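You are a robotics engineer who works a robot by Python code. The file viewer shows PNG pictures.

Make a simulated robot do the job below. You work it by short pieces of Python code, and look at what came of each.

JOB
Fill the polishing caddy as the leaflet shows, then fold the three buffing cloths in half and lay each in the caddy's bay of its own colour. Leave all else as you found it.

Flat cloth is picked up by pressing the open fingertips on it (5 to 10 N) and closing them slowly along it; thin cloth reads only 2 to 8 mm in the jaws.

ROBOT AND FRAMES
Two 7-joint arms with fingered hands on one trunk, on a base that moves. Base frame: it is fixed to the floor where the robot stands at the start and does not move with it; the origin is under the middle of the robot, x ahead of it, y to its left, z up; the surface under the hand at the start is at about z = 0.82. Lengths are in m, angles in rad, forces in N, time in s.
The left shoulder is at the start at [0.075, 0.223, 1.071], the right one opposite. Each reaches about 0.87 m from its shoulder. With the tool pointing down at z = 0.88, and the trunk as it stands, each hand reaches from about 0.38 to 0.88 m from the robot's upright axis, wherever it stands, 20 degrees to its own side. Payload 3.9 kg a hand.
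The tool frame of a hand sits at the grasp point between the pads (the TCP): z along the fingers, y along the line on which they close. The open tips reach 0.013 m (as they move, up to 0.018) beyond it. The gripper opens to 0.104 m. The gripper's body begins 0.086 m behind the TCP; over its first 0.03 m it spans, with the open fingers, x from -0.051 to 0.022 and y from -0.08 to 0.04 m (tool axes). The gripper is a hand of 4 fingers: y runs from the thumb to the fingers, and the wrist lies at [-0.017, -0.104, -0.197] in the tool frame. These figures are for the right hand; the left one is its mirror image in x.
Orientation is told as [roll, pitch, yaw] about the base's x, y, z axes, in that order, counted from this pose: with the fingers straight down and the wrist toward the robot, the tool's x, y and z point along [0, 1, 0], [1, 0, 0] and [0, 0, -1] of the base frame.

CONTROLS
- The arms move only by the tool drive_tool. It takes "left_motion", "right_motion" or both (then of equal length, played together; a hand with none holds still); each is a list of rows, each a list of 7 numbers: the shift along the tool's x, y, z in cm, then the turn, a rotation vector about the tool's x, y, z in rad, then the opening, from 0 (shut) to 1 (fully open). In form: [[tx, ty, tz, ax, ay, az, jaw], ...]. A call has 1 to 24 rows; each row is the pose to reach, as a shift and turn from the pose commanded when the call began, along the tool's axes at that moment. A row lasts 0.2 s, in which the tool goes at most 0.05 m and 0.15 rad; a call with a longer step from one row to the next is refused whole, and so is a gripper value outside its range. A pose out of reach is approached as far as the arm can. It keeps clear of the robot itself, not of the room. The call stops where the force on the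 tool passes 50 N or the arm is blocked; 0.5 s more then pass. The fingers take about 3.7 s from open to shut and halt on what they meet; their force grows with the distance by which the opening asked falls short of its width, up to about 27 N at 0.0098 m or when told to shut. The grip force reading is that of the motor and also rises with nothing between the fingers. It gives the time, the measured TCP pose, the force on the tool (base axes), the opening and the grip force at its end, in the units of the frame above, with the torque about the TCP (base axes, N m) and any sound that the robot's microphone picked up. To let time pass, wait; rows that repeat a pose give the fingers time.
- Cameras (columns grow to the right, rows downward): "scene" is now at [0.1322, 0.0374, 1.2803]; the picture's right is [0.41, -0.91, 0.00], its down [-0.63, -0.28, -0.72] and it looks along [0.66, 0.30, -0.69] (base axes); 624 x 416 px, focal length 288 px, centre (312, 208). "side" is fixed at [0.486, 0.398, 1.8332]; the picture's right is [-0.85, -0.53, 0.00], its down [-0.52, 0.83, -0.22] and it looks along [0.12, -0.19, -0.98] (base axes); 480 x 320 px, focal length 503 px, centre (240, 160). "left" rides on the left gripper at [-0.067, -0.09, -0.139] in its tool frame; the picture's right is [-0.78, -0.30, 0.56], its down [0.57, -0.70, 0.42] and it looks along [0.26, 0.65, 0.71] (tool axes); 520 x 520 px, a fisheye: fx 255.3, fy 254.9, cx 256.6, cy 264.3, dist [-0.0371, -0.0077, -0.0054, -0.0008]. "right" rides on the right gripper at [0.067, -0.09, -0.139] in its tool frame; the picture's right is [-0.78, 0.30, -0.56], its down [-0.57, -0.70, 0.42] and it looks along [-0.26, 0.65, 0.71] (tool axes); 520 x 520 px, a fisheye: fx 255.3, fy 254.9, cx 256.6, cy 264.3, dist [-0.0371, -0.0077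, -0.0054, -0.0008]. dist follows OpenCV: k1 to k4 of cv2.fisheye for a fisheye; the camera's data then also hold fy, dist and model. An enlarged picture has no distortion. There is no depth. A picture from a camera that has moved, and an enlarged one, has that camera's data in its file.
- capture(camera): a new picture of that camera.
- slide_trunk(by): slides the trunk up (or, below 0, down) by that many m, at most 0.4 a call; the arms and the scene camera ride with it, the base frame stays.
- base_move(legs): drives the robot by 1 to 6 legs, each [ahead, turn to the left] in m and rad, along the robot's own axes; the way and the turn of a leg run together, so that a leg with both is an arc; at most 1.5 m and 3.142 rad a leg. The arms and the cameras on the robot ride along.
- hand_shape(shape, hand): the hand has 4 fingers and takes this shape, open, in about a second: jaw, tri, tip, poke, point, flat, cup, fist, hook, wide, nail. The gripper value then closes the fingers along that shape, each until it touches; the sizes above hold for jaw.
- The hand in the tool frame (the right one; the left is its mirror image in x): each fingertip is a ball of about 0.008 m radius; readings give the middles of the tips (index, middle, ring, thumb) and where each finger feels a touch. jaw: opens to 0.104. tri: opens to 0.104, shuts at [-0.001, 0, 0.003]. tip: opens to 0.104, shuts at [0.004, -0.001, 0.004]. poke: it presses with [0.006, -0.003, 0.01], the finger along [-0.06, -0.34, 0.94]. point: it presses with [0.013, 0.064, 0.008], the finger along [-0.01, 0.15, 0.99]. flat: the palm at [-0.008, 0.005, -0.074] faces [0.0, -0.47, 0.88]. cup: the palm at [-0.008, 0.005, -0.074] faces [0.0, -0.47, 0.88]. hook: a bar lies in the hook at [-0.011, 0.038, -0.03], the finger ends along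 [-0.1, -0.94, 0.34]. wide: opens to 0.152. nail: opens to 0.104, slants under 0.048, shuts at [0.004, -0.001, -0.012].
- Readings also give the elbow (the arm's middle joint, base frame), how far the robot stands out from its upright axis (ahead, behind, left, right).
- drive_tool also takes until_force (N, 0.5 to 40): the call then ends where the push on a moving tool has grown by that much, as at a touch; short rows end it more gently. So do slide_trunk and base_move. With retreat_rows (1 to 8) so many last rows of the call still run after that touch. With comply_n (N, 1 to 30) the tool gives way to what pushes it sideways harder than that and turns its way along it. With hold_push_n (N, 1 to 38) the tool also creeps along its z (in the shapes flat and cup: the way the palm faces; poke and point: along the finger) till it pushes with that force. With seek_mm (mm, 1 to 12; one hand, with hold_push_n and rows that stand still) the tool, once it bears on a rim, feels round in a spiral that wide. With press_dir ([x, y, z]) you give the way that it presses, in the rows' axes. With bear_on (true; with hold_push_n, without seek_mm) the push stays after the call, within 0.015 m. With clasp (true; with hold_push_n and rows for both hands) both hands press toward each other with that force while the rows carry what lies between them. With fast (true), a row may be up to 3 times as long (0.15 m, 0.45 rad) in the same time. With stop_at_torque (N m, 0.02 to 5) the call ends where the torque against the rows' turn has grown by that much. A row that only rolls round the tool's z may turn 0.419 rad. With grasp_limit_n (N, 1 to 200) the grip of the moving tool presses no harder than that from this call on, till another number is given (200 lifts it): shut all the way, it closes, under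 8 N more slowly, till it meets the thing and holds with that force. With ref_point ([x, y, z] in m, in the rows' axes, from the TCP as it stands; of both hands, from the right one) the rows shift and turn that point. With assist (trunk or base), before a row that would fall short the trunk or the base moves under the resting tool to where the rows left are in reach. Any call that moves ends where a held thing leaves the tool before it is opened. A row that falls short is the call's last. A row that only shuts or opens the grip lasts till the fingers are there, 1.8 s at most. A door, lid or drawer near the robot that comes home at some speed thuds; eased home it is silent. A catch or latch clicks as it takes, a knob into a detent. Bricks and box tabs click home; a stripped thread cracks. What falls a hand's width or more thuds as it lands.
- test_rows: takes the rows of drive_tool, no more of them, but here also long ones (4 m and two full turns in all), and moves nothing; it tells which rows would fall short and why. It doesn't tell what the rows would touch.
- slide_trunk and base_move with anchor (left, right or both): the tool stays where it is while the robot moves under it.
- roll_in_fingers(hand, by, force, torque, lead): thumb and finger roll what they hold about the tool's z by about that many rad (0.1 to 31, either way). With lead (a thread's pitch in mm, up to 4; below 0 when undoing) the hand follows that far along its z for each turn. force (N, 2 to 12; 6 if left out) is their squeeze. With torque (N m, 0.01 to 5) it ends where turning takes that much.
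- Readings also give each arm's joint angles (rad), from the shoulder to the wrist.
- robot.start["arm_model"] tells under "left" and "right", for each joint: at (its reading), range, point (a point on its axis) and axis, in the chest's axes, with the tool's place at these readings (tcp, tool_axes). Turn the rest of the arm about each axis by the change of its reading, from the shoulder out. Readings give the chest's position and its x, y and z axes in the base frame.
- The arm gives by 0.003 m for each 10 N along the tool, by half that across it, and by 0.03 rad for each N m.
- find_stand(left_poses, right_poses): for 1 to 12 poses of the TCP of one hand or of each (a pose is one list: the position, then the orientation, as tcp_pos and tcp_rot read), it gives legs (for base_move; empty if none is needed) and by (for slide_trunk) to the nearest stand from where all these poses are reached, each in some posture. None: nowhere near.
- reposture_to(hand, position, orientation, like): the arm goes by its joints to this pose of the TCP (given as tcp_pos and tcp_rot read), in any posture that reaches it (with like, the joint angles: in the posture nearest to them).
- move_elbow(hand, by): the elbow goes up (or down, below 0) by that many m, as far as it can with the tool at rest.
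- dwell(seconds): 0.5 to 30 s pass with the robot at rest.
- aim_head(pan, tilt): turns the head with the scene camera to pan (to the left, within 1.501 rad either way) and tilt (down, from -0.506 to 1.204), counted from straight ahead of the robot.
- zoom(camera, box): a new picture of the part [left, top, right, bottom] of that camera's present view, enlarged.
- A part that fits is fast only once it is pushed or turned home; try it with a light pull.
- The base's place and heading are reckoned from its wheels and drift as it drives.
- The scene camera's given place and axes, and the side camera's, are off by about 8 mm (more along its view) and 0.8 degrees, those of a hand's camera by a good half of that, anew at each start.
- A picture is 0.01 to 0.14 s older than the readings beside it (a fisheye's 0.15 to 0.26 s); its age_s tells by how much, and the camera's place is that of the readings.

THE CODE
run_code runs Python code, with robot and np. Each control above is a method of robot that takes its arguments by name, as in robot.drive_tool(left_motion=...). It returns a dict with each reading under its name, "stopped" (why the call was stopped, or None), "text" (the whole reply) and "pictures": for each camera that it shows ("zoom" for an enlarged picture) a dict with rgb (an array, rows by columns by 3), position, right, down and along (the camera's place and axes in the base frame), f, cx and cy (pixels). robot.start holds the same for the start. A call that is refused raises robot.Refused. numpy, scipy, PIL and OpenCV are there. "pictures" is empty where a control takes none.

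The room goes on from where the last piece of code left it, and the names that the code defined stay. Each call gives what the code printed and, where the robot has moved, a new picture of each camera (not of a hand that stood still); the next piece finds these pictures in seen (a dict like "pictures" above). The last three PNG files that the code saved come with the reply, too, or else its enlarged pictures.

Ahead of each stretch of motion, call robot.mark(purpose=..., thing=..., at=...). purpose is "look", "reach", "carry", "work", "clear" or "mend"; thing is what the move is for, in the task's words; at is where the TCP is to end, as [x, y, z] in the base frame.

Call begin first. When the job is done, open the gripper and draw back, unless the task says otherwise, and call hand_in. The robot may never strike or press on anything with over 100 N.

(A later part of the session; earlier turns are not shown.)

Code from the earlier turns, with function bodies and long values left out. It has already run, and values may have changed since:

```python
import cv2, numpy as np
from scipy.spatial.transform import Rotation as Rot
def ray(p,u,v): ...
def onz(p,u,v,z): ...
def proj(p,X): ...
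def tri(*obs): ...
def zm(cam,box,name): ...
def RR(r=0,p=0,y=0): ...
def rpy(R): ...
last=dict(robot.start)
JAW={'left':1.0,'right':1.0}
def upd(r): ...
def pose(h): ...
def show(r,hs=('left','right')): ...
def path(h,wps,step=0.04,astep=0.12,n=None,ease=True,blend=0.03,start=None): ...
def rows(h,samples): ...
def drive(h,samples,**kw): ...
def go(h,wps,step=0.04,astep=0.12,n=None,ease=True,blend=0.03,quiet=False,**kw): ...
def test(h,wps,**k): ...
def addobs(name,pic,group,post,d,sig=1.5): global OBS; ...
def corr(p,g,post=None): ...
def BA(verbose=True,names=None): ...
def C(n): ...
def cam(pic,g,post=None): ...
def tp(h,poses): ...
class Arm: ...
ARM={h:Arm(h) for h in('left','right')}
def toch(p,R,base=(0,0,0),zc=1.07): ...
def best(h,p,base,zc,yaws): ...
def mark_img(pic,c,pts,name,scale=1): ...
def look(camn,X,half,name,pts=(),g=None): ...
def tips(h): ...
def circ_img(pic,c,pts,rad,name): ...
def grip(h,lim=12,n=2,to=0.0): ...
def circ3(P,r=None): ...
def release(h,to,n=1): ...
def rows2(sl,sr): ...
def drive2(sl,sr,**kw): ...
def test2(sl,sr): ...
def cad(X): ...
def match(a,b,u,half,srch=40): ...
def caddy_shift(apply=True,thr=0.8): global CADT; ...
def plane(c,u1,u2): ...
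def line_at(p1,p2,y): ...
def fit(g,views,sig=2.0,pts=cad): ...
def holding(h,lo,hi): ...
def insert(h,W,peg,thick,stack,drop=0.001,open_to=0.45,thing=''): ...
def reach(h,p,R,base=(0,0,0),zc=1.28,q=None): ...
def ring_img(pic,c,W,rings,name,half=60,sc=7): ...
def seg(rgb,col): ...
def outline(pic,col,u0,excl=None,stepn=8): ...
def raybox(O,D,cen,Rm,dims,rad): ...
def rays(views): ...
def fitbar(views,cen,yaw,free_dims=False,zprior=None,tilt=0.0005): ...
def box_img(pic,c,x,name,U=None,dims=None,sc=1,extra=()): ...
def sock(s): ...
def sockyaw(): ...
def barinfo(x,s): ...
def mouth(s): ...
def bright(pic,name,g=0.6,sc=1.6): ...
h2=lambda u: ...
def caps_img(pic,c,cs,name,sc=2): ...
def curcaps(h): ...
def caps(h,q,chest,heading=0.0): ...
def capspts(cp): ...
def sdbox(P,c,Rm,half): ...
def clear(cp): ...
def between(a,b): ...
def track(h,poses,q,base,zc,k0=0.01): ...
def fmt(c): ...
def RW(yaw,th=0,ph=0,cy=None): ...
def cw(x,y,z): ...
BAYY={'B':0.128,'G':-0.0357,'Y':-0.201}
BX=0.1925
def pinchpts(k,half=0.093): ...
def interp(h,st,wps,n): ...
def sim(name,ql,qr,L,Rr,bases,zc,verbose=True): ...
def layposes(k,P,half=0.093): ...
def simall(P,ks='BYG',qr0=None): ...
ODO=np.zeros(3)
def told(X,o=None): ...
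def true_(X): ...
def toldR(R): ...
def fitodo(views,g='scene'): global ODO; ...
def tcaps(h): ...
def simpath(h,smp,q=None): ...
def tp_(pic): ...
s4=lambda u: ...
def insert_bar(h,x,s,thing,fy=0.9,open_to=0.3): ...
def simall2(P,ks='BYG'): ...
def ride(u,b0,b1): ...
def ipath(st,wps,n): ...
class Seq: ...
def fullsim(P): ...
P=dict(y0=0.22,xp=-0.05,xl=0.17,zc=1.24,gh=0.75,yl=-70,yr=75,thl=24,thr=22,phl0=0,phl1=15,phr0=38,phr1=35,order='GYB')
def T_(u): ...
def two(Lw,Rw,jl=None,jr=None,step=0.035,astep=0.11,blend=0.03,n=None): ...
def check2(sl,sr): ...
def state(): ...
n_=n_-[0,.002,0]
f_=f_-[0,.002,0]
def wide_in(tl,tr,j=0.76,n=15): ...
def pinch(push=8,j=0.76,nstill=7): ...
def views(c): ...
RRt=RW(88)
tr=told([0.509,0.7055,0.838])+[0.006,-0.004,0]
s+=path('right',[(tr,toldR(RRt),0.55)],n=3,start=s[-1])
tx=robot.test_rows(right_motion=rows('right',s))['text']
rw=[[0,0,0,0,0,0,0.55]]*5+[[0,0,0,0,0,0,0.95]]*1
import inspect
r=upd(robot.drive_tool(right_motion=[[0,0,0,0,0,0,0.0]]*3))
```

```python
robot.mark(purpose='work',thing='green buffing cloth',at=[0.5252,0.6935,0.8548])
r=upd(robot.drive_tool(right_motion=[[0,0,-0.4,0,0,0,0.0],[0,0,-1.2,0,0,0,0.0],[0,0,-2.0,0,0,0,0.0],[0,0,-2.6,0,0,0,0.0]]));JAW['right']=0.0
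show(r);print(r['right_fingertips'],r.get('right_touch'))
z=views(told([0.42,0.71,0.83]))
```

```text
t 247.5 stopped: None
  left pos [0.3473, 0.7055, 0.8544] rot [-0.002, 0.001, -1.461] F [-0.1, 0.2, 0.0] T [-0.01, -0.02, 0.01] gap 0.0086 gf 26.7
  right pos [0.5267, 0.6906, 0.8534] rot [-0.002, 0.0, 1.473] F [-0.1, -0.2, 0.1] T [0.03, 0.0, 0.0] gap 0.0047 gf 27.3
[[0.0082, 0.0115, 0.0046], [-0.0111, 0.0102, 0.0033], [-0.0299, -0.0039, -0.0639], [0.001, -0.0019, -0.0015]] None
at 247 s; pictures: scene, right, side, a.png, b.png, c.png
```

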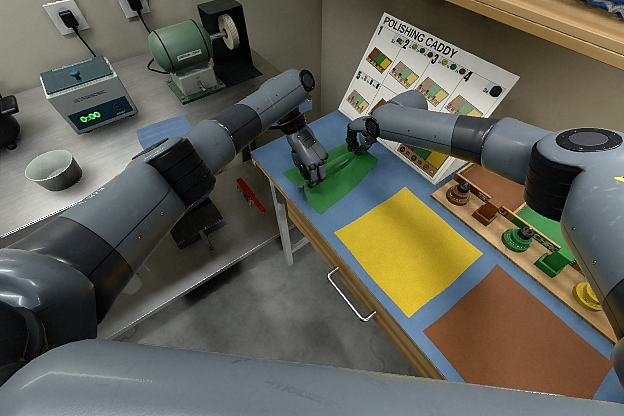

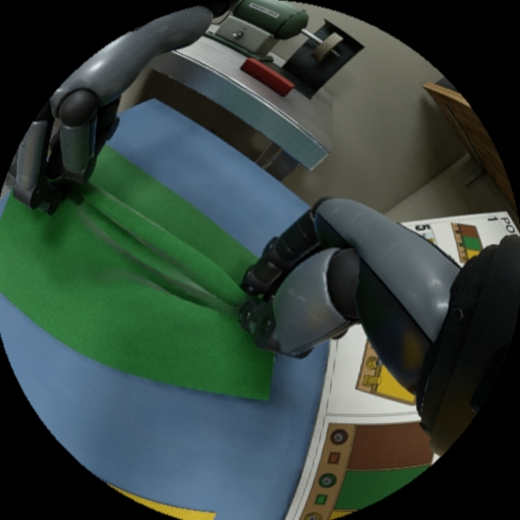

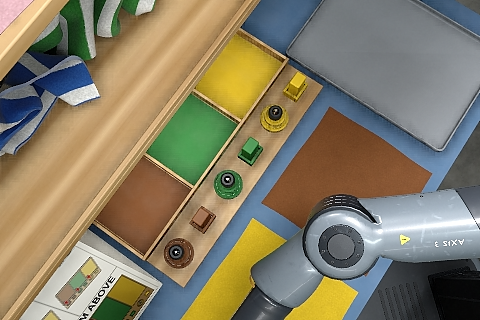

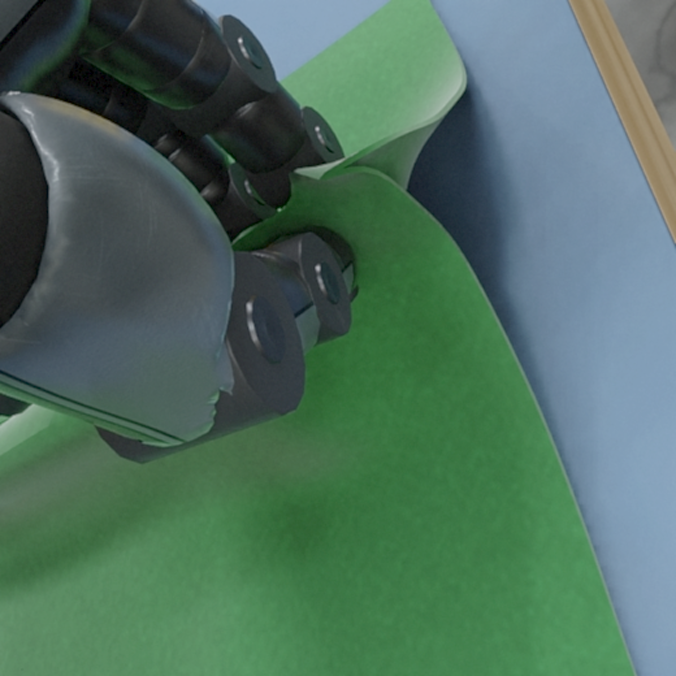

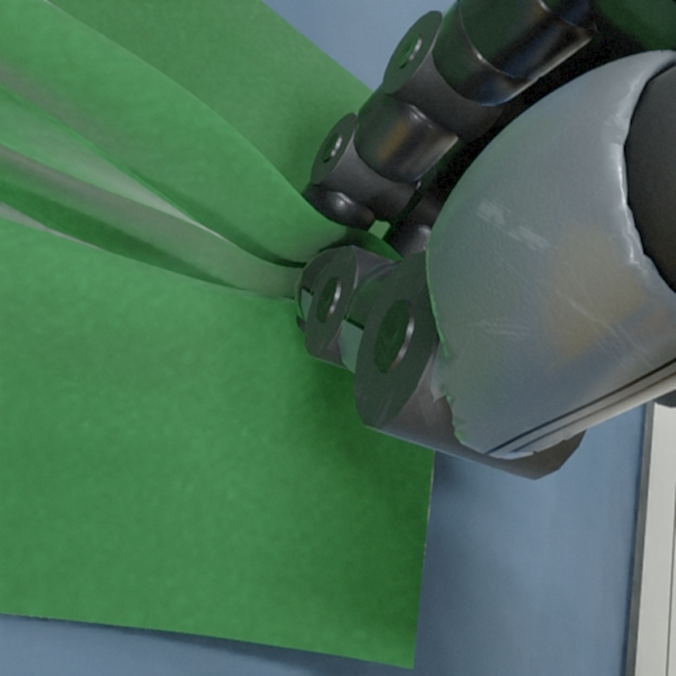

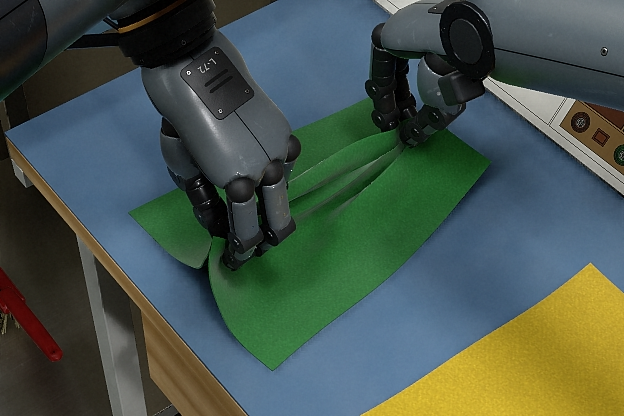

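```python
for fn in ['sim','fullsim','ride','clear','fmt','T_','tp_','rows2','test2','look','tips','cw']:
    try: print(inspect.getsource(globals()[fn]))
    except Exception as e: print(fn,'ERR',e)
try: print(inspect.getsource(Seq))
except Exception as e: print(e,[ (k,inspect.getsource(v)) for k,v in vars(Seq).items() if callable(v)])
print(true_(last['left_tcp_pos']),true_(last['right_tcp_pos']),pose('left')[0],pose('right')[0])
print(P)
```

```text
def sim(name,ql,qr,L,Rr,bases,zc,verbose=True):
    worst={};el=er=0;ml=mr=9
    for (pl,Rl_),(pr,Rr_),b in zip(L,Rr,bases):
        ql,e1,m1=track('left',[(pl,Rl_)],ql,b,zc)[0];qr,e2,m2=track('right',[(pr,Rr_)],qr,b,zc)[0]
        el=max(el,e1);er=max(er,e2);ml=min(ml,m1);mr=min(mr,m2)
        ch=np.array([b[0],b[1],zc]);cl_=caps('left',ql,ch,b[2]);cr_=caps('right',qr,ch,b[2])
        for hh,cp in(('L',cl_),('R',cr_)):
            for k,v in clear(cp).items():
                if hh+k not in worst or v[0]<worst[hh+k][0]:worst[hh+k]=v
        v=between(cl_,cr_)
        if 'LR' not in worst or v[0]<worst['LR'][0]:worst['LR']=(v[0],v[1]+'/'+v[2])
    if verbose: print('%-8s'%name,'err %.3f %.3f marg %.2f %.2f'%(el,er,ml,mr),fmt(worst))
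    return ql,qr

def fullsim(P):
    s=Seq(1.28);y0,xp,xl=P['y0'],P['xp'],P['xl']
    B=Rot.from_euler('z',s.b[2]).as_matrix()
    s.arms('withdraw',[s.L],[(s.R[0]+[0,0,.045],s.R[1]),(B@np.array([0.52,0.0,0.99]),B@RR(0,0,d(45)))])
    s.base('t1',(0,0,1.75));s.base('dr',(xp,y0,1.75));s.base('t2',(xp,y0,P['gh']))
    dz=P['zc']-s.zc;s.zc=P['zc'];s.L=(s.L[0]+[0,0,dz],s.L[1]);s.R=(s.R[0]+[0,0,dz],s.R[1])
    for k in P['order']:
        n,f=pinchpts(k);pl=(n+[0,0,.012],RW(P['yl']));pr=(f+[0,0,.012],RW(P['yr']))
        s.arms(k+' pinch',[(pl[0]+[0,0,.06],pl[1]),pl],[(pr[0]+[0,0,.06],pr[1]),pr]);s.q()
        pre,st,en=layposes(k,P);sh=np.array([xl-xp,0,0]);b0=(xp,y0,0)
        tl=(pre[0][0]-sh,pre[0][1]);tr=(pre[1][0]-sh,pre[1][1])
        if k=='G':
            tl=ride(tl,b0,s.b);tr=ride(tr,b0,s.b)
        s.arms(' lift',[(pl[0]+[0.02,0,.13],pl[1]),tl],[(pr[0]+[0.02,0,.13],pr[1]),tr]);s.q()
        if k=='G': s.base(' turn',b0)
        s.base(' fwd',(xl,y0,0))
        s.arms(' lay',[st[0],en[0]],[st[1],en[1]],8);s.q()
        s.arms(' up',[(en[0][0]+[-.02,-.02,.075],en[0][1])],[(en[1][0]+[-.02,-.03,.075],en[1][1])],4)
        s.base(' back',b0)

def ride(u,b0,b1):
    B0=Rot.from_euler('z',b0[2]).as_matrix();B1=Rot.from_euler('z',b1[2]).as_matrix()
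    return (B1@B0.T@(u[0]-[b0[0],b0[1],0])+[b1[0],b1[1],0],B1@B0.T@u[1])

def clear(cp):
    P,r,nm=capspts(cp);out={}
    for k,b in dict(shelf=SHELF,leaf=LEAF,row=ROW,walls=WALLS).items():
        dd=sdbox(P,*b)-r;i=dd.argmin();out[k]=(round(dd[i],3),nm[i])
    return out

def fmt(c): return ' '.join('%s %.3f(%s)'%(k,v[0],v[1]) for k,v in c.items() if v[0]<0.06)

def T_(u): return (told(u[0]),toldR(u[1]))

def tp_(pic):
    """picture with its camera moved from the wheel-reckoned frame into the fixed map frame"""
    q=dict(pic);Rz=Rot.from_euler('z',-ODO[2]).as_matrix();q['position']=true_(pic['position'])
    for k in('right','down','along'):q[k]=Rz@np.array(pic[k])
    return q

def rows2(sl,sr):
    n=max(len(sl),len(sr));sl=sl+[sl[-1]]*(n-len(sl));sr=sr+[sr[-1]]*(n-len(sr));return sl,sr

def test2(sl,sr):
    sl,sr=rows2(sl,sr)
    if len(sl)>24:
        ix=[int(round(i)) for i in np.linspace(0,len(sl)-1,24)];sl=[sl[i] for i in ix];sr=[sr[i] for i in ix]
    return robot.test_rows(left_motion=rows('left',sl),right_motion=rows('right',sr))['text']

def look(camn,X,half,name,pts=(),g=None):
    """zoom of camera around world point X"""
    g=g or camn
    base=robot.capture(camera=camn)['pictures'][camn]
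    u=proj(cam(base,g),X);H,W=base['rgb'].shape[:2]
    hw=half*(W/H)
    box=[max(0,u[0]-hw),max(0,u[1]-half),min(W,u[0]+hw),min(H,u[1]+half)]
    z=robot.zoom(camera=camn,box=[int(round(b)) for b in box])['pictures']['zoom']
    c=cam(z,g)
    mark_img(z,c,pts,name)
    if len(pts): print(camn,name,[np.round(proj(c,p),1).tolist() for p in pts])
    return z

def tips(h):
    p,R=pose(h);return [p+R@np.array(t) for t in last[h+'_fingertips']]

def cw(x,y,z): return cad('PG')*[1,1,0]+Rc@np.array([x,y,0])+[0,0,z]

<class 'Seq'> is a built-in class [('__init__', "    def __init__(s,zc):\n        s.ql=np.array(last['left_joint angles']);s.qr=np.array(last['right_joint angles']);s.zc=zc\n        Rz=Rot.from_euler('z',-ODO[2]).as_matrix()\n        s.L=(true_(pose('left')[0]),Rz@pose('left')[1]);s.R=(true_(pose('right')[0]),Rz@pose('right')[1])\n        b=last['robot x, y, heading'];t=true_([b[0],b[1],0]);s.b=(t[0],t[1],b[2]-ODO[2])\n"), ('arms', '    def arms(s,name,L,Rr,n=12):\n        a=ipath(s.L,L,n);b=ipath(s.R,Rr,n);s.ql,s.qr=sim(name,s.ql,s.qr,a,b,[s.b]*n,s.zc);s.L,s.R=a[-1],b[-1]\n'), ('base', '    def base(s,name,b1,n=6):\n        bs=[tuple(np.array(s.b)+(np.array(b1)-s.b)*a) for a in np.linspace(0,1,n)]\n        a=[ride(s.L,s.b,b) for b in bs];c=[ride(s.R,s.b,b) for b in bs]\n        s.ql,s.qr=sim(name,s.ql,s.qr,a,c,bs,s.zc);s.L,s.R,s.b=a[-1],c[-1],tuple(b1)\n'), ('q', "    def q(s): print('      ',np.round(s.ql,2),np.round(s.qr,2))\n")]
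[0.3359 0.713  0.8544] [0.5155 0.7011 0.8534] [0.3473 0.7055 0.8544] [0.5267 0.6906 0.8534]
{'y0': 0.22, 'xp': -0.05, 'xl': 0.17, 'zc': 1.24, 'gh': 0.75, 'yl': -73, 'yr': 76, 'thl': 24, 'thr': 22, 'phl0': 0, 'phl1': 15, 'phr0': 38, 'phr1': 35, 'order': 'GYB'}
at 247 s; pictures: none, as the robot has not moved
```

```python
Rz=Rot.from_euler('z',-ODO[2]).as_matrix()
def cur(h):
    p,R=pose(h);return true_(p),Rot.from_euler('z',-ODO[2]).as_matrix()@R
Lc,Rc_=cur('left'),cur('right')
print(np.linalg.norm(Lc[0]-Rc_[0]))
Lw=[(Lc[0]+[0,0,0.06],Lc[1]),(Lc[0]+[-0.015,-0.015,0.125],Lc[1])]
Rw=[(Rc_[0]+[0,0,0.06],Rc_[1]),(Rc_[0]+[-0.015,-0.015,0.126],Rc_[1])]
sl,sr=two(Lw,Rw,0.0,0.0,step=0.02)
if check2(sl,sr):
    robot.mark(purpose='work',thing='green buffing cloth (fold in half)',at=list(np.round(sl[-1][0],3)))
    drive2(sl,sr)
    c=(np.array(last['left_tcp_pos'])+np.array(last['right_tcp_pos']))/2-[0,0,0.05]
    z=look('scene',c,65,'c.png')
```

```text
0.18002047105815483
model    err 0.000 0.000 marg 0.34 0.92 
      [ 1.14  0.61 -0.86  1.2   1.84 -1.66 -1.46] [ 1.45  0.77 -1.55  1.38  1.5  -0.65  0.26]
8 every row is in reach
t 249.6 stopped: None
  left pos [0.3319, 0.6901, 0.9793] rot [-0.002, 0.001, -1.461] F [-0.3, 0.1, -0.1] T [0.01, -0.05, 0.02] gap 0.0086 gf 26.6
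  right pos [0.5112, 0.6762, 0.9789] rot [0.0, 0.0, 1.478] F [0.3, 0.1, 0.2] T [-0.03, 0.05, 0.03] gap 0.0043 gf 27.1
at 250 s; pictures: scene, right, left, side, c.png
```

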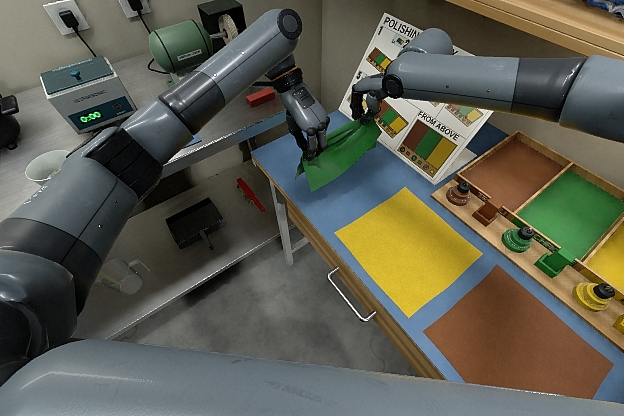

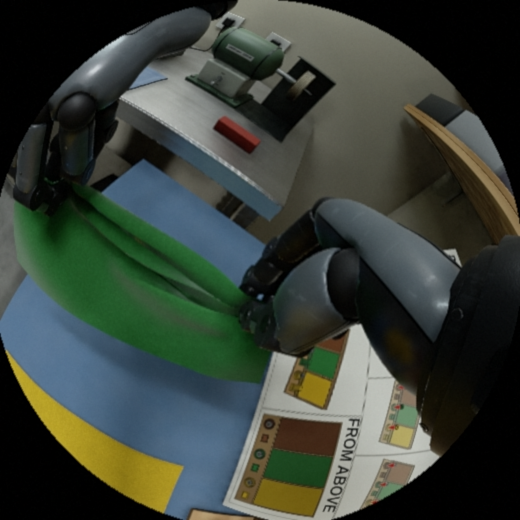

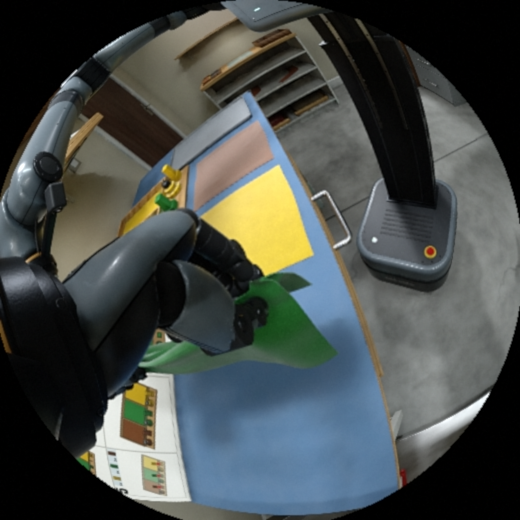

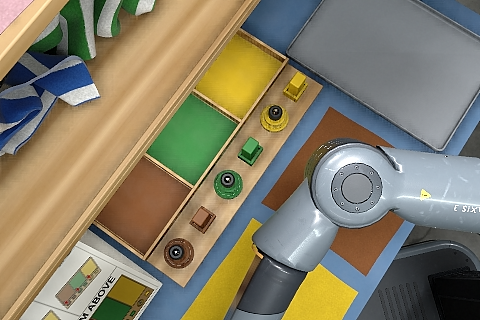

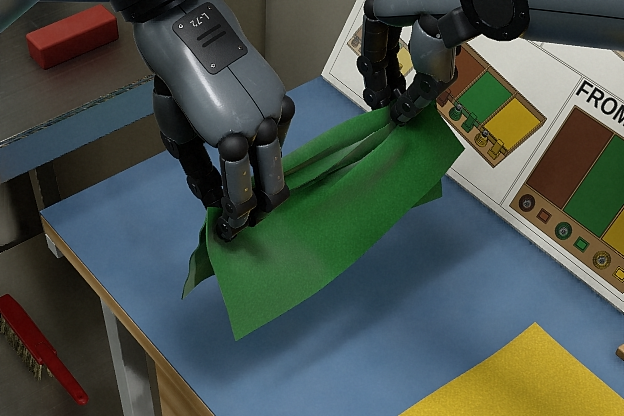

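```python
zl=robot.zoom(camera='left',box=[130,210,370,450])['pictures']['zoom'];bright(zl,'a.png',sc=1.5)
zr=robot.zoom(camera='right',box=[0,140,300,440])['pictures']['zoom'];bright(zr,'b.png',sc=1.5)
zs=robot.zoom(camera='scene',box=[275,105,410,195])['pictures']['zoom'];bright(zs,'c.png',sc=1.5)
```

```text
at 251 s; pictures: a.png, b.png, c.png
```

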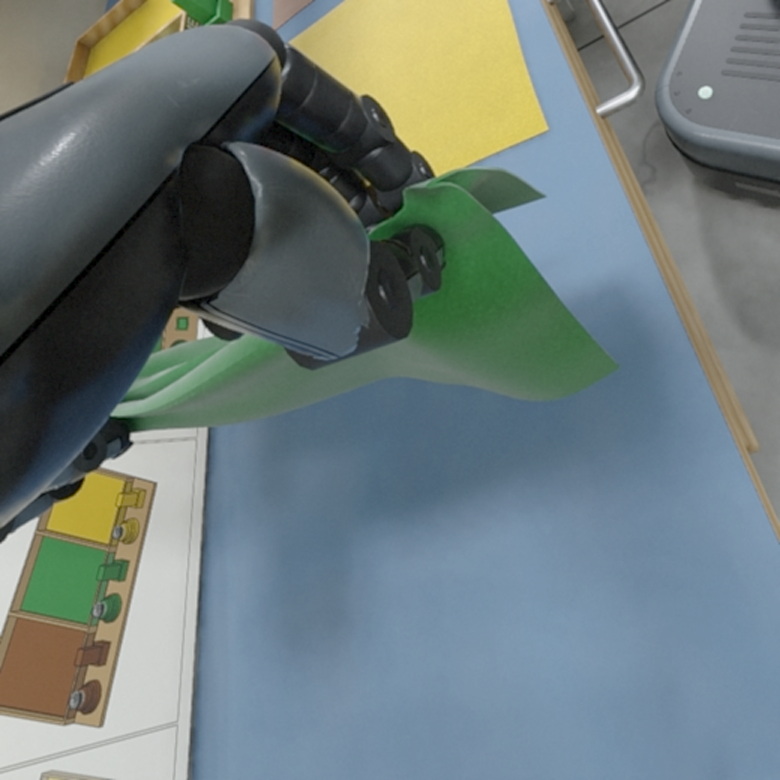

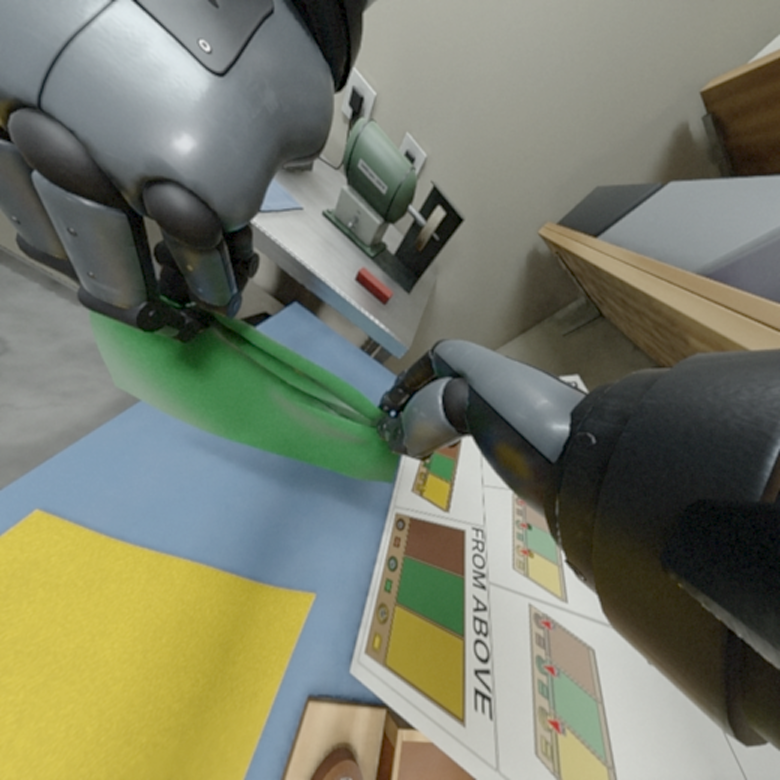

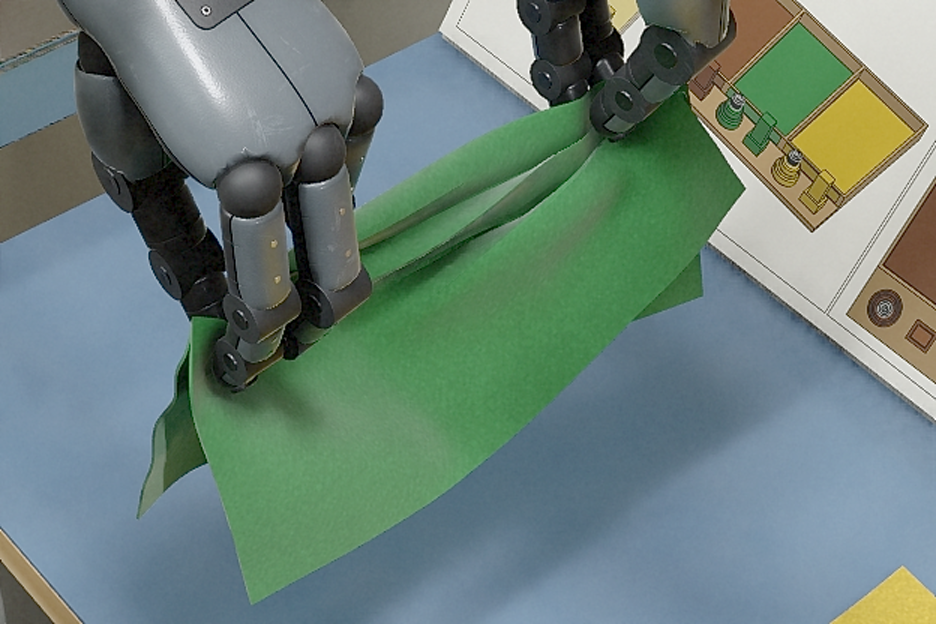

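```python
S=tp_(cam(zs,'scene'));Lq=tp_(cam(zl,'left'));Rq=tp_(cam(zr,'right'))
s=1/1.5
NLc=tri((S,138*s,518*s),(Lq,619*s,369*s));NRc=tri((S,252*s,604*s),(Lq,545*s,196*s))
print('NL',NLc,'NR',NRc)
print('crease end',tri((S,193*s,318*s),(Lq,405*s,188*s)))
print('NR with right',tri((S,252*s,604*s),(Rq,116*s,385*s)))
print('FR',tri((S,745*s,188*s),(Rq,393*s,482*s)))
for zz in (0.88,0.9,0.92): print(zz,onz(S,703*s,296*s,zz),onz(S,745*s,188*s,zz))
print(cur('left')[0],cur('right')[0],[np.round(true_(t),3) for t in tips('left')],[np.round(true_(t),3) for t in tips('right')])
```

```text
NL (array([0.2997, 0.7209, 0.8754]), array([0.0004, 0.0004])) NR (array([0.2951, 0.6469, 0.9   ]), array([0.0006, 0.0006]))
crease end (array([0.3059, 0.6842, 1.0034]), array([0.0036, 0.0036]))
NR with right (array([0.2961, 0.6485, 0.8968]), array([0.0004, 0.0004]))
FR (array([0.5426, 0.6558, 0.9419]), array([0.0021, 0.0021]))
0.88 [0.5426 0.6658 0.88  ] [0.6033 0.6996 0.88  ]
0.9 [0.5244 0.6532 0.9   ] [0.583  0.6858 0.9   ]
0.92 [0.5063 0.6406 0.92  ] [0.5628 0.672  0.92  ]
[0.3207 0.6974 0.9793] [0.5003 0.6864 0.9789] [array([0.315, 0.679, 0.974]), array([0.333, 0.686, 0.977]), array([0.35 , 0.706, 1.044]), array([0.319, 0.693, 0.982])] [array([0.493, 0.699, 0.974]), array([0.512, 0.696, 0.976]), array([0.53 , 0.68 , 1.043]), array([0.499, 0.685, 0.98 ])]
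at 251 s; pictures: none, as the robot has not moved
```

```python
print(robot.start['arm_model']['left']['range'],robot.start['arm_model']['right']['range'])
def HP(k,y,z,thl,phl,thr,phr,yl=-81,yr=87,xc=None,dz=0):
    xl_,xr_=(BX-0.0985,BX+0.0795) if xc is None else xc
    return (cw(xl_,BAYY[k]+y,z),RW(yl,thl,phl)),(cw(xr_,BAYY[k]+y,z+dz),RW(yr,thr,phr))
def trial(xl=0.17,zc=1.24,thl=15,thr=20,ph0=(0,35),ph1=(-10,15),ph2=(-25,-20),yl=-78,yr=82,yb=0.22):
    s=Seq(zc);b0=(s.b[0],s.b[1],0.0)
    pre=HP('G',0,0.99,thl,ph0[0],thr,ph0[1],yl,yr)
    sh=np.array([pre[1][0][0]-(s.b[0]+0.60),0,0])
    cl=ride((pre[0][0]-sh,pre[0][1]),b0,s.b);cr=ride((pre[1][0]-sh,pre[1][1]),b0,s.b)
    s.arms('carry',[cl],[cr]);s.q()
    s.base('turn',b0);s.base('fwd',(xl,yb,0))
    a=HP('G',-0.09,0.945,thl,ph1[0],thr,ph1[1],yl,yr);b=HP('G',-0.03,0.925,thl,ph1[0],thr,(ph1[1]*2+ph2[1])/3,yl,yr);e=HP('G',0.035,0.852,thl,ph2[0],thr,ph2[1],yl,yr)
    s.arms('in',[pre[0]],[pre[1]],6);s.q()
    s.arms('start',[a[0]],[a[1]],5);s.q()
    s.arms('lay',[b[0],e[0]],[b[1],e[1]],8);s.q()
trial()
print();trial(xl=0.22,thl=10,thr=15)
```

```text
[[-1.15192, 2.96706], [-0.40143, 2.56563], [-2.56563, 2.56563], [0.03491, 2.51327], [-2.86234, 2.86234], [-2.00713, 2.00713], [-3.00197, 3.00197]] [[-1.15192, 2.96706], [-0.40143, 2.56563], [-2.56563, 2.56563], [0.03491, 2.51327], [-2.86234, 2.86234], [-2.00713, 2.00713], [-3.00197, 3.00197]]
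carry    err 0.000 0.000 marg 0.07 0.66 
       [ 0.56  0.88 -0.86  2.44  0.83 -1.13 -0.07] [ 1.29  1.1  -1.73  1.86  1.11  0.31  0.07]
turn     err 0.000 0.000 marg 0.07 0.66 
fwd      err 0.000 0.000 marg 0.07 0.66 Rshelf 0.059(fore)
in       err 0.000 0.000 marg 0.13 0.65 Lshelf -0.009(j6) Rshelf -0.003(elbow)
       [ 0.65  0.73 -0.74  2.11  1.01 -1.16 -0.32] [ 1.42  0.8  -1.91  1.31  0.89  0.56  0.5 ]
start    err 0.000 0.000 marg 0.43 0.43 Lshelf -0.004(j6) Rshelf -0.013(fore)
       [ 0.61  0.53 -0.86  1.95  0.85 -0.94 -0.3 ] [ 1.53  0.87 -2.13  1.31  0.61  0.49  0.69]
lay      err 0.000 0.013 marg 0.52 0.02 Lshelf 0.046(j6) Lleaf 0.014(j6) Lrow 0.006(cam) Lwalls -0.005(thumb) Rshelf -0.036(fore) Rwalls 0.000(fing) LR 0.048(palm2/cam)
       [ 0.32  0.76 -0.66  1.83  1.59 -0.66 -1.06] [ 1.59  0.13 -2.55  0.62 -0.07  0.5   1.72]

carry    err 0.000 0.000 marg 0.11 0.73 
       [ 0.62  0.9  -0.85  2.41  0.97 -1.14 -0.06] [ 0.79  0.96 -0.89  1.78  2.09 -0.45 -1.07]
turn     err 0.000 0.000 marg 0.11 0.73 
fwd      err 0.000 0.000 marg 0.11 0.73 Lshelf 0.024(j6) Rshelf 0.012(j6)
in       err 0.000 0.000 marg 0.14 0.77 Lshelf -0.027(j6) Rshelf 0.009(j6)
       [ 0.63  0.8  -0.76  2.24  1.05 -1.18 -0.21] [ 0.79  0.74 -0.73  1.53  1.96 -0.64 -1.09]
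start    err 0.000 0.000 marg 0.30 0.93 Lshelf -0.020(j6) Rshelf 0.007(j6)
       [ 0.58  0.59 -0.9   2.08  0.87 -0.98 -0.18] [ 0.84  0.91 -0.86  1.58  1.76 -0.74 -0.96]
lay      err 0.000 0.000 marg 0.39 0.77 Lshelf 0.037(j6) Lleaf 0.007(j6) Lrow 0.013(cam) Lwalls -0.003(thumb) Rshelf 0.008(elbow) Rwalls 0.000(fing) LR 0.055(palm2/cam)
       [ 0.27  0.86 -0.7   1.96  1.6  -0.65 -0.98] [ 1.18  0.36 -1.35  1.17  1.14 -0.91 -0.42]
at 251 s; pictures: none, as the robot has not moved
```

```python
def swivel(h,u,base,zc,q0,n=30,ds=0.09):
    a=ARM[h];pc,Rq=toch(u[0],u[1],base,zc);q,e,m,Pp=a.ik(pc,Rq,q0,it=60,k0=0.01);out=[]
    ch=np.array([base[0],base[1],zc])
    for sg in(1,-1):
        qq=q.copy();pv=None;L=[]
        for i in range(n):
            pp,Rr,P_,A=a.fk(qq);J=np.vstack([np.cross(A,pp-P_).T,0.3*A.T]);v=np.linalg.svd(J)[2][-1]
            v=v*np.sign(v@pv) if pv is not None else v*sg*np.sign(v[2]);pv=v
            qq,e,m,Pp=a.ik(pc,Rq,qq+ds*v,it=3,k0=0)
            if e>0.002 or m.min()<0.04:break
            c=clear(caps(h,qq,ch,base[2]));el=Rot.from_euler('z',base[2]).as_matrix()@Pp[3]+ch
            L.append((el,min(c['shelf'][0],c['leaf'][0]),c,qq.copy(),m.min()))
        out=(L[::-1]+out) if sg==-1 else L
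    return out
def rep(h,u,base,zc,q0):
    o=swivel(h,u,base,zc,q0);return ' '.join('%.2f/%.2f:%+.0f'%(e[1],e[2],c*1000) for e,c,_,_,_ in o[::4])
qR=np.array([0.9,0.8,-0.9,1.5,1.8,-0.6,-0.9]);qL=np.array([0.6,0.7,-0.8,2.1,1.0,-1.1,-0.3])
for xl,zc in((0.17,1.24),(0.21,1.24),(0.21,1.18)):
    b=(xl,0.22,0);print('---',xl,zc)
    for nm,u in(('pre',HP('G',0,0.975,24,0,20,35,-74,80)),('st',HP('G',-0.09,0.945,24,0,20,25,-74,80)),('mid',HP('G',-0.03,0.925,20,-5,20,15,-74,80)),('end',HP('G',0.035,0.852,12,-12,18,0,-74,80))):
        print(nm,'L',rep('left',u[0],b,zc,qL));print(nm,'R',rep('right',u[1],b,zc,qR))
```

```text
--- 0.17 1.24
pre L 0.60/1.33:+38 0.62/1.32:+36 0.63/1.29:+34 0.64/1.26:+33 0.64/1.23:+33 0.65/1.18:+33 0.64/1.14:+33 0.62/1.09:+34 0.58/1.03:+35 0.53/0.99:+36 0.47/0.97:+38 0.41/0.96:+40 0.34/0.97:+42
pre R -0.13/1.19:-3 -0.13/1.16:+13 -0.13/1.14:+22 -0.12/1.11:+25 -0.10/1.07:+28 -0.06/1.04:+28 -0.02/1.03:+27 0.02/1.03:+25 0.06/1.04:+22 0.10/1.05:+20
st L 0.51/1.33:+55 0.53/1.31:+52 0.54/1.28:+50 0.56/1.25:+49 0.57/1.21:+48 0.58/1.16:+48 0.57/1.11:+48 0.56/1.06:+49 0.52/1.01:+51 0.47/0.98:+53 0.42/0.97:+55 0.36/0.97:+57
st R -0.16/1.21:-16 -0.17/1.19:+0 -0.17/1.16:+18 -0.16/1.13:+27 -0.14/1.09:+29 -0.11/1.06:+30 -0.08/1.04:+29 -0.04/1.03:+27 0.01/1.03:+25 0.05/1.04:+23 0.08/1.06:+20
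mid L 0.59/1.28:+62 0.60/1.26:+60 0.61/1.24:+59 0.62/1.22:+59 0.62/1.19:+60 0.63/1.15:+60 0.62/1.11:+62 0.60/1.06:+63 0.56/1.01:+65 0.51/0.98:+67 0.45/0.96:+69 0.39/0.96:+70
mid R -0.10/1.25:-40 -0.11/1.24:-28 -0.12/1.21:-12 -0.13/1.19:+7 -0.13/1.15:+29 -0.12/1.11:+39 -0.09/1.07:+37 -0.06/1.05:+35 -0.02/1.03:+31 0.02/1.03:+27 0.06/1.04:+23 0.10/1.06:+20
end L 0.64/1.20:+61 0.64/1.21:+58 0.64/1.21:+56 0.64/1.20:+53 0.65/1.18:+52 0.65/1.15:+51 0.65/1.11:+51 0.63/1.07:+50 0.59/1.02:+50 0.55/0.98:+50 0.49/0.96:+50 0.43/0.96:+50 0.37/0.96:+51
end R 0.03/1.24:-25 0.01/1.23:-23 -0.00/1.22:-19 -0.02/1.20:-7 -0.03/1.18:+13 -0.04/1.15:+39 -0.03/1.11:+72 -0.01/1.08:+90 0.02/1.07:+86 0.04/1.06:+82 0.07/1.06:+77 0.10/1.07:+74 0.12/1.08:+71
--- 0.21 1.24
pre L 0.61/1.34:+38 0.63/1.31:+36 0.64/1.29:+34 0.65/1.25:+33 0.66/1.22:+33 0.66/1.18:+33 0.65/1.13:+33 0.63/1.08:+33 0.59/1.02:+35 0.54/0.98:+36 0.48/0.96:+38 0.41/0.95:+40 0.35/0.97:+42
pre R -0.16/1.19:-17 -0.17/1.17:+1 -0.17/1.14:+23 -0.16/1.11:+28 -0.14/1.07:+32 -0.10/1.04:+33 -0.06/1.01:+31 -0.01/1.00:+29 0.04/1.00:+26 0.08/1.02:+23
st L 0.50/1.35:+37 0.53/1.32:+42 0.55/1.28:+50 0.57/1.24:+49 0.58/1.20:+48 0.59/1.15:+48 0.58/1.10:+48 0.56/1.05:+49 0.52/1.00:+50 0.48/0.97:+52 0.42/0.96:+54 0.36/0.96:+57
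st R -0.19/1.22:-26 -0.20/1.20:-8 -0.20/1.17:+10 -0.20/1.14:+29 -0.18/1.10:+33 -0.15/1.06:+34 -0.12/1.03:+33 -0.07/1.01:+31 -0.02/1.00:+29 0.03/1.00:+26 0.07/1.02:+23 0.10/1.04:+20
mid L 0.60/1.28:+62 0.61/1.26:+61 0.62/1.24:+59 0.63/1.21:+59 0.64/1.18:+59 0.64/1.14:+60 0.63/1.10:+61 0.61/1.06:+63 0.57/1.00:+65 0.52/0.97:+67 0.46/0.95:+69 0.40/0.95:+71 0.33/0.97:+65
mid R -0.13/1.27:-52 -0.14/1.26:-45 -0.15/1.24:-33 -0.16/1.22:-20 -0.16/1.19:-2 -0.16/1.15:+26 -0.15/1.10:+46 -0.12/1.06:+44 -0.08/1.03:+40 -0.04/1.01:+35 0.01/1.00:+30 0.06/1.01:+26 0.10/1.03:+22
end L 0.66/1.19:+52 0.66/1.19:+61 0.66/1.19:+58 0.66/1.18:+55 0.66/1.17:+53 0.67/1.14:+52 0.66/1.10:+51 0.65/1.06:+51 0.61/1.01:+50 0.56/0.98:+50 0.50/0.96:+50 0.44/0.95:+50 0.38/0.96:+51
end R 0.01/1.27:-53 0.00/1.27:-51 -0.01/1.27:-48 -0.02/1.26:-46 -0.03/1.25:-44 -0.06/1.22:-23 -0.07/1.18:+6 -0.08/1.13:+46 -0.07/1.09:+78 -0.04/1.06:+97 -0.01/1.04:+91 0.02/1.02:+86 0.06/1.02:+80 0.10/1.03:+76
--- 0.21 1.18
pre L 0.62/1.32:+36 0.63/1.29:+35 0.65/1.26:+34 0.66/1.23:+33 0.66/1.19:+33 0.66/1.15:+33 0.65/1.10:+33 0.63/1.04:+33 0.59/0.98:+34 0.53/0.94:+35 0.47/0.91:+37 0.41/0.90:+39 0.34/0.92:+41
pre R -0.17/1.18:-10 -0.18/1.15:+8 -0.18/1.13:+29 -0.18/1.10:+35 -0.16/1.05:+40 -0.13/1.01:+41 -0.09/0.98:+40 -0.04/0.96:+37 0.01/0.95:+33 0.06/0.96:+29 0.11/0.98:+25
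st L 0.52/1.33:+53 0.54/1.30:+52 0.56/1.27:+50 0.57/1.23:+49 0.59/1.18:+48 0.59/1.13:+48 0.58/1.08:+48 0.56/1.02:+49 0.52/0.96:+50 0.47/0.93:+52 0.42/0.91:+53 0.36/0.91:+56
st R -0.20/1.20:-15 -0.21/1.18:+2 -0.21/1.15:+20 -0.21/1.12:+34 -0.20/1.07:+38 -0.18/1.03:+40 -0.14/0.99:+40 -0.10/0.97:+38 -0.05/0.95:+35 0.01/0.95:+32 0.05/0.96:+28 0.09/0.98:+24
mid L 0.60/1.27:+61 0.62/1.25:+60 0.63/1.23:+59 0.64/1.19:+59 0.64/1.16:+59 0.64/1.11:+60 0.64/1.07:+61 0.62/1.02:+62 0.57/0.96:+64 0.52/0.92:+66 0.46/0.90:+67 0.39/0.90:+70 0.33/0.92:+70
mid R -0.13/1.26:-44 -0.14/1.24:-35 -0.15/1.22:-22 -0.17/1.20:-11 -0.17/1.16:+12 -0.17/1.12:+42 -0.16/1.07:+52 -0.14/1.02:+50 -0.10/0.99:+46 -0.05/0.96:+41 0.00/0.95:+36 0.05/0.96:+31 0.10/0.97:+26
end L 0.66/1.19:+58 0.66/1.19:+60 0.67/1.18:+57 0.67/1.16:+55 0.68/1.14:+53 0.68/1.11:+52 0.67/1.06:+51 0.65/1.02:+51 0.61/0.96:+50 0.56/0.92:+50 0.50/0.90:+50 0.44/0.89:+50 0.37/0.90:+50
end R 0.00/1.27:-48 -0.01/1.26:-46 -0.02/1.26:-44 -0.03/1.25:-43 -0.05/1.23:-33 -0.07/1.19:-10 -0.09/1.15:+21 -0.09/1.10:+65 -0.08/1.06:+99 -0.06/1.02:+101 -0.03/0.99:+96 0.01/0.97:+90 0.06/0.97:+84 0.10/0.97:+79
at 251 s; pictures: none, as the robot has not moved
```

```python
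def basemap():
    b=last['robot x, y, heading'];t=true_([b[0],b[1],0]);return (t[0],t[1],b[2]-ODO[2])
bm=basemap();print(bm)
b0=(bm[0],bm[1],0.0)
pre=HP('G',0,0.99,10,0,20,33,-76,82,dz=-0.008)
sh=np.array([pre[1][0][0]-(bm[0]+0.615),0,0]);print(sh)
cl=ride((pre[0][0]-sh,pre[0][1]),b0,bm);cr=ride((pre[1][0]-sh,pre[1][1]),b0,bm)
Lc,Rc_=cur('left'),cur('right')
# keep the hands' distance constant: interpolate the middle and the line's direction
def rigid(A0,B0,A1,B1,n):
    m0,m1=(A0[0]+B0[0])/2,(A1[0]+B1[0])/2;u0,u1=B0[0]-A0[0],B1[0]-A1[0];L=[];R=[]
    for a in np.linspace(0,1,n+1)[1:]:
        u=u0+(u1-u0)*a;u*=(np.linalg.norm(u0)*(1-a)+np.linalg.norm(u1)*a)/np.linalg.norm(u);m=m0+(m1-m0)*a
        sl_=lambda X,Y:X@Rot.from_rotvec(Rot.from_matrix(X.T@Y).as_rotvec()*a).as_matrix()
        L.append((m-u/2,sl_(A0[1],A1[1])));R.append((m+u/2,sl_(B0[1],B1[1])))
    return L,R
def pair(Lw,Rw,n,jl=0.0,jr=0.0):
    """waypoint pairs, walked in step, eased; map frame -> told samples"""
    A=[cur('left')]+list(Lw);B=[cur('right')]+list(Rw)
    c=[max(np.linalg.norm(A[i+1][0]-A[i][0]),np.linalg.norm(B[i+1][0]-B[i][0]),0.25*Rot.from_matrix(A[i][1].T@A[i+1][1]).magnitude(),0.25*Rot.from_matrix(B[i][1].T@B[i+1][1]).magnitude(),1e-4) for i in range(len(A)-1)]
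    S=np.concatenate([[0],np.cumsum(c)]);w=np.ones(n)
    if n>=5: w[0]=.4;w[1]=.8;w[-2]=.75;w[-1]=.35
    elif n>=3: w[0]=.55;w[-1]=.45
    out=[[],[]]
    for s in np.cumsum(w)/w.sum()*S[-1]:
        i=min(np.searchsorted(S,s,side='right')-1,len(c)-1);a=(s-S[i])/c[i]
        for o,X,j,h in((out[0],A,jl,'left'),(out[1],B,jr,'right')):
            p=X[i][0]+(X[i+1][0]-X[i][0])*a;R=X[i][1]@Rot.from_rotvec(Rot.from_matrix(X[i][1].T@X[i+1][1]).as_rotvec()*a).as_matrix()
            o.append((told(p),toldR(R),JAW[h] if j is None else j))
    return out
Lw,Rw=rigid(Lc,Rc_,cl,cr,6)
sl,sr=pair(Lw,Rw,14)
print([round(np.linalg.norm(a[0]-b[0]),4) for a,b in zip(sl,sr)],cl[0],cr[0])
ok=check2(sl,sr)
```

```text
(np.float64(-0.04208032176488421), np.float64(0.2265613293245329), np.float64(0.7796125714707386))
[0.2991 0.     0.    ]
[np.float64(0.1796), np.float64(0.1793), np.float64(0.1794), np.float64(0.179), np.float64(0.1792), np.float64(0.1787), np.float64(0.179), np.float64(0.1784), np.float64(0.1787), np.float64(0.1782), np.float64(0.1784), np.float64(0.178), np.float64(0.178), np.float64(0.1782)] [0.2694 0.5333 0.99  ] [0.4014 0.6527 0.982 ]
model    err 0.000 0.000 marg 0.15 0.74 
      [ 0.64  0.9  -0.86  2.37  0.97 -1.11 -0.04] [ 0.83  0.95 -0.96  1.78  1.98 -0.34 -1.03]
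14 every row is in reach
at 251 s; pictures: scene, side
```

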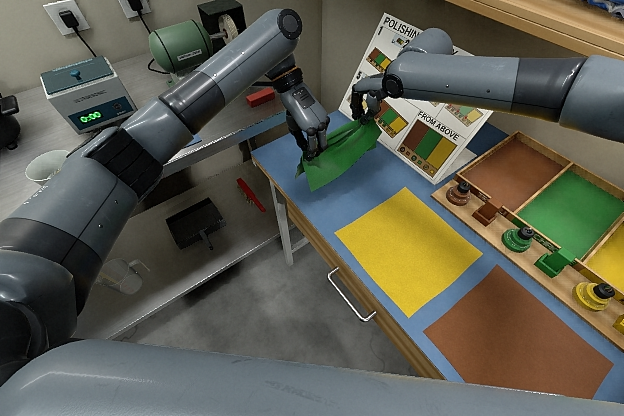

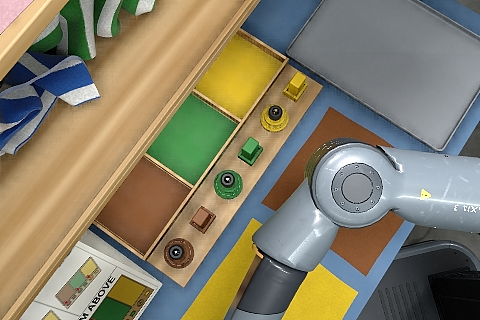

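```python
robot.mark(purpose='carry',thing='green buffing cloth',at=list(np.round(sr[-1][0],3)))
r=drive2(sl,sr);state();print(last['left_elbow'],last['right_elbow'])
c=(np.array(last['left_tcp_pos'])+np.array(last['right_tcp_pos']))/2-[0,0,0.05]
z=look('scene',c,75,'c.png')
```

```text
t 253.8 stopped: None
  left pos [0.278, 0.527, 0.9905] rot [0.17, -0.044, -0.611] F [2.4, 3.0, -0.2] T [-0.02, 0.02, -0.03] gap 0.0086 gf 26.6
  right pos [0.4111, 0.6439, 0.9825] rot [-0.257, -0.623, 2.128] F [-3.5, -1.6, -0.1] T [-0.01, 0.0, -0.03] gap 0.0036 gf 27.5
L [0.532, 0.796, -0.768, 2.358, 0.925, -1.218, -0.113]  
R [0.831, 0.949, -0.972, 1.775, 1.997, -0.335, -1.044]  (np.float64(0.068), 'fing', 'cam') [-0.0374, 0.2232, 1.2439]
[-0.1452, 0.673, 1.075] [0.4491, 0.1142, 1.15]
at 254 s; pictures: scene, right, left, side, c.png
```

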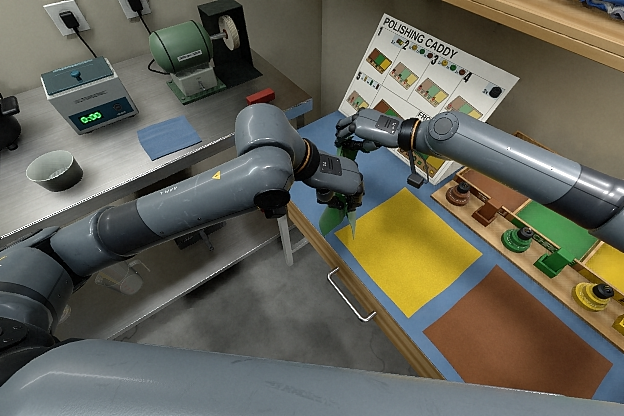

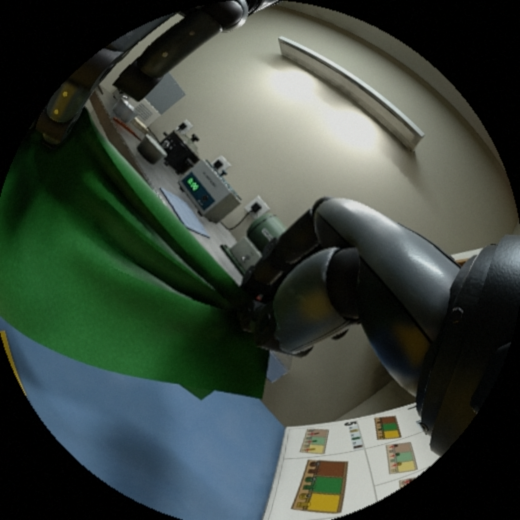

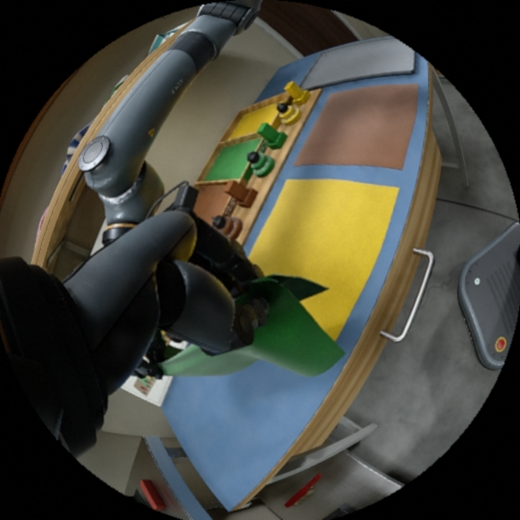

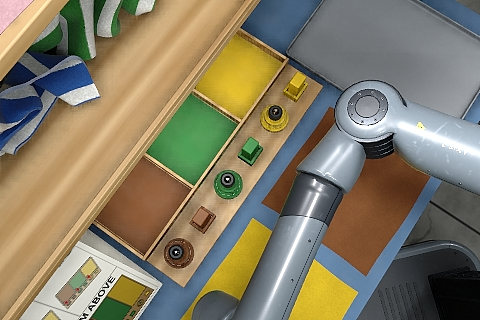

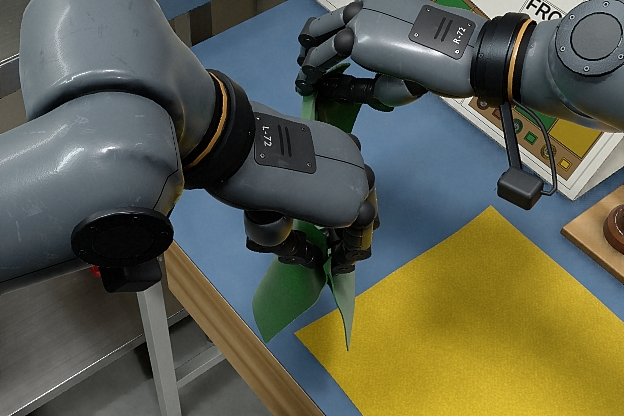

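```python
pl,pr=pose('left')[0],pose('right')[0];u=(pl-pr)/np.linalg.norm(pl-pr)
robot.mark(purpose='carry',thing='green buffing cloth',at=list(np.round(pr+u*0.007,3)))
r=drive('right',[(pr+u*0.007,pose('right')[1],0.0)])
print(last['left_force'],np.linalg.norm(pose('left')[0]-pose('right')[0]))
XC=(BX-0.0955,BX+0.0755)
def layplus(k,yl=-75,yr=81,xc=XC):
    f=lambda y,z,tl,pl,tr,pr,dz=0:HP(k,y,z,tl,pl,tr,pr,yl,yr,xc,dz)
    a=f(0,0.99,20,0,20,33,-0.012);a=((a[0][0]-[0.05,0,0],a[0][1]),(a[1][0]-[0.05,0,0],a[1][1]))
    ins=[a,f(-0.045,0.968,22,-4,20,30,-0.005),f(-0.085,0.940,20,-8,20,26)]
    lay=[f(-0.06,0.926,19,-8,20,22),f(-0.03,0.913,17,-9,19,17),f(0.0,0.891,15,-10,18,11),f(0.022,0.871,13,-11,17,5),f(0.036,0.852,12,-12,16,0)]
    return ins,lay
for xl in(0.17,0.19):
    s=Seq(last['chest position'][2]);s.base('turn',(s.b[0],s.b[1],0));s.base('fwd',(xl,s.b[1],0));print(s.L[0],s.R[0])
    ins,lay=layplus('G')
    s.arms('in',[u[0] for u in ins],[u[1] for u in ins],10);s.q()
    s.arms('lay',[u[0] for u in lay],[u[1] for u in lay],10);s.q()
    print(caps('right',s.qr,np.array([xl,s.b[1],s.zc]))['upper'][1])
```

```text
[0.1, 0.7, -0.1] 0.17234871627024093
turn     err 0.000 0.000 marg 0.16 0.70 
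fwd      err 0.000 0.000 marg 0.16 0.70 Rshelf 0.022(j6)
[0.6063 0.2257 0.9902] [0.7784 0.2183 0.9828]
in       err 0.000 0.000 marg 0.17 0.77 Lshelf 0.036(j6) Rshelf 0.022(j6)
       [ 0.55  0.49 -0.89  1.96  0.65 -0.92 -0.23] [ 0.77  0.75 -0.69  1.32  1.95 -0.74 -1.3 ]
lay      err 0.000 0.000 marg 0.53 0.78 Lshelf 0.059(j6) Lleaf 0.047(j6) Lrow 0.035(cam) Lwalls 0.006(thumb) Rshelf 0.038(j6) Rwalls 0.012(fing) LR 0.057(fing/cam)
       [ 0.42  0.76 -0.79  1.87  1.19 -0.73 -0.65] [ 1.08  0.38 -1.16  1.01  1.43 -0.67 -0.8 ]
[ 0.5201 -0.0264  1.1331]
turn     err 0.000 0.000 marg 0.16 0.70 
fwd      err 0.000 0.000 marg 0.16 0.70 Lshelf 0.044(j6) Rshelf 0.022(j6)
[0.6263 0.2257 0.9902] [0.7984 0.2183 0.9828]
in       err 0.000 0.000 marg 0.15 0.76 Lshelf 0.036(j6) Rshelf 0.024(j6)
       [ 0.51  0.5  -0.9   2.02  0.6  -0.94 -0.2 ] [ 0.73  0.81 -0.71  1.44  1.95 -0.69 -1.25]
lay      err 0.000 0.000 marg 0.47 0.86 Lshelf 0.058(j6) Lleaf 0.047(j6) Lrow 0.035(cam) Lwalls 0.006(thumb) Rshelf 0.039(j6) Rwalls 0.012(fing) LR 0.057(fing/cam)
       [ 0.38  0.79 -0.8   1.94  1.14 -0.72 -0.6 ] [ 1.05  0.46 -1.2   1.17  1.35 -0.65 -0.67]
[ 0.535  -0.0498  1.1309]
at 255 s; pictures: scene, right, side
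```

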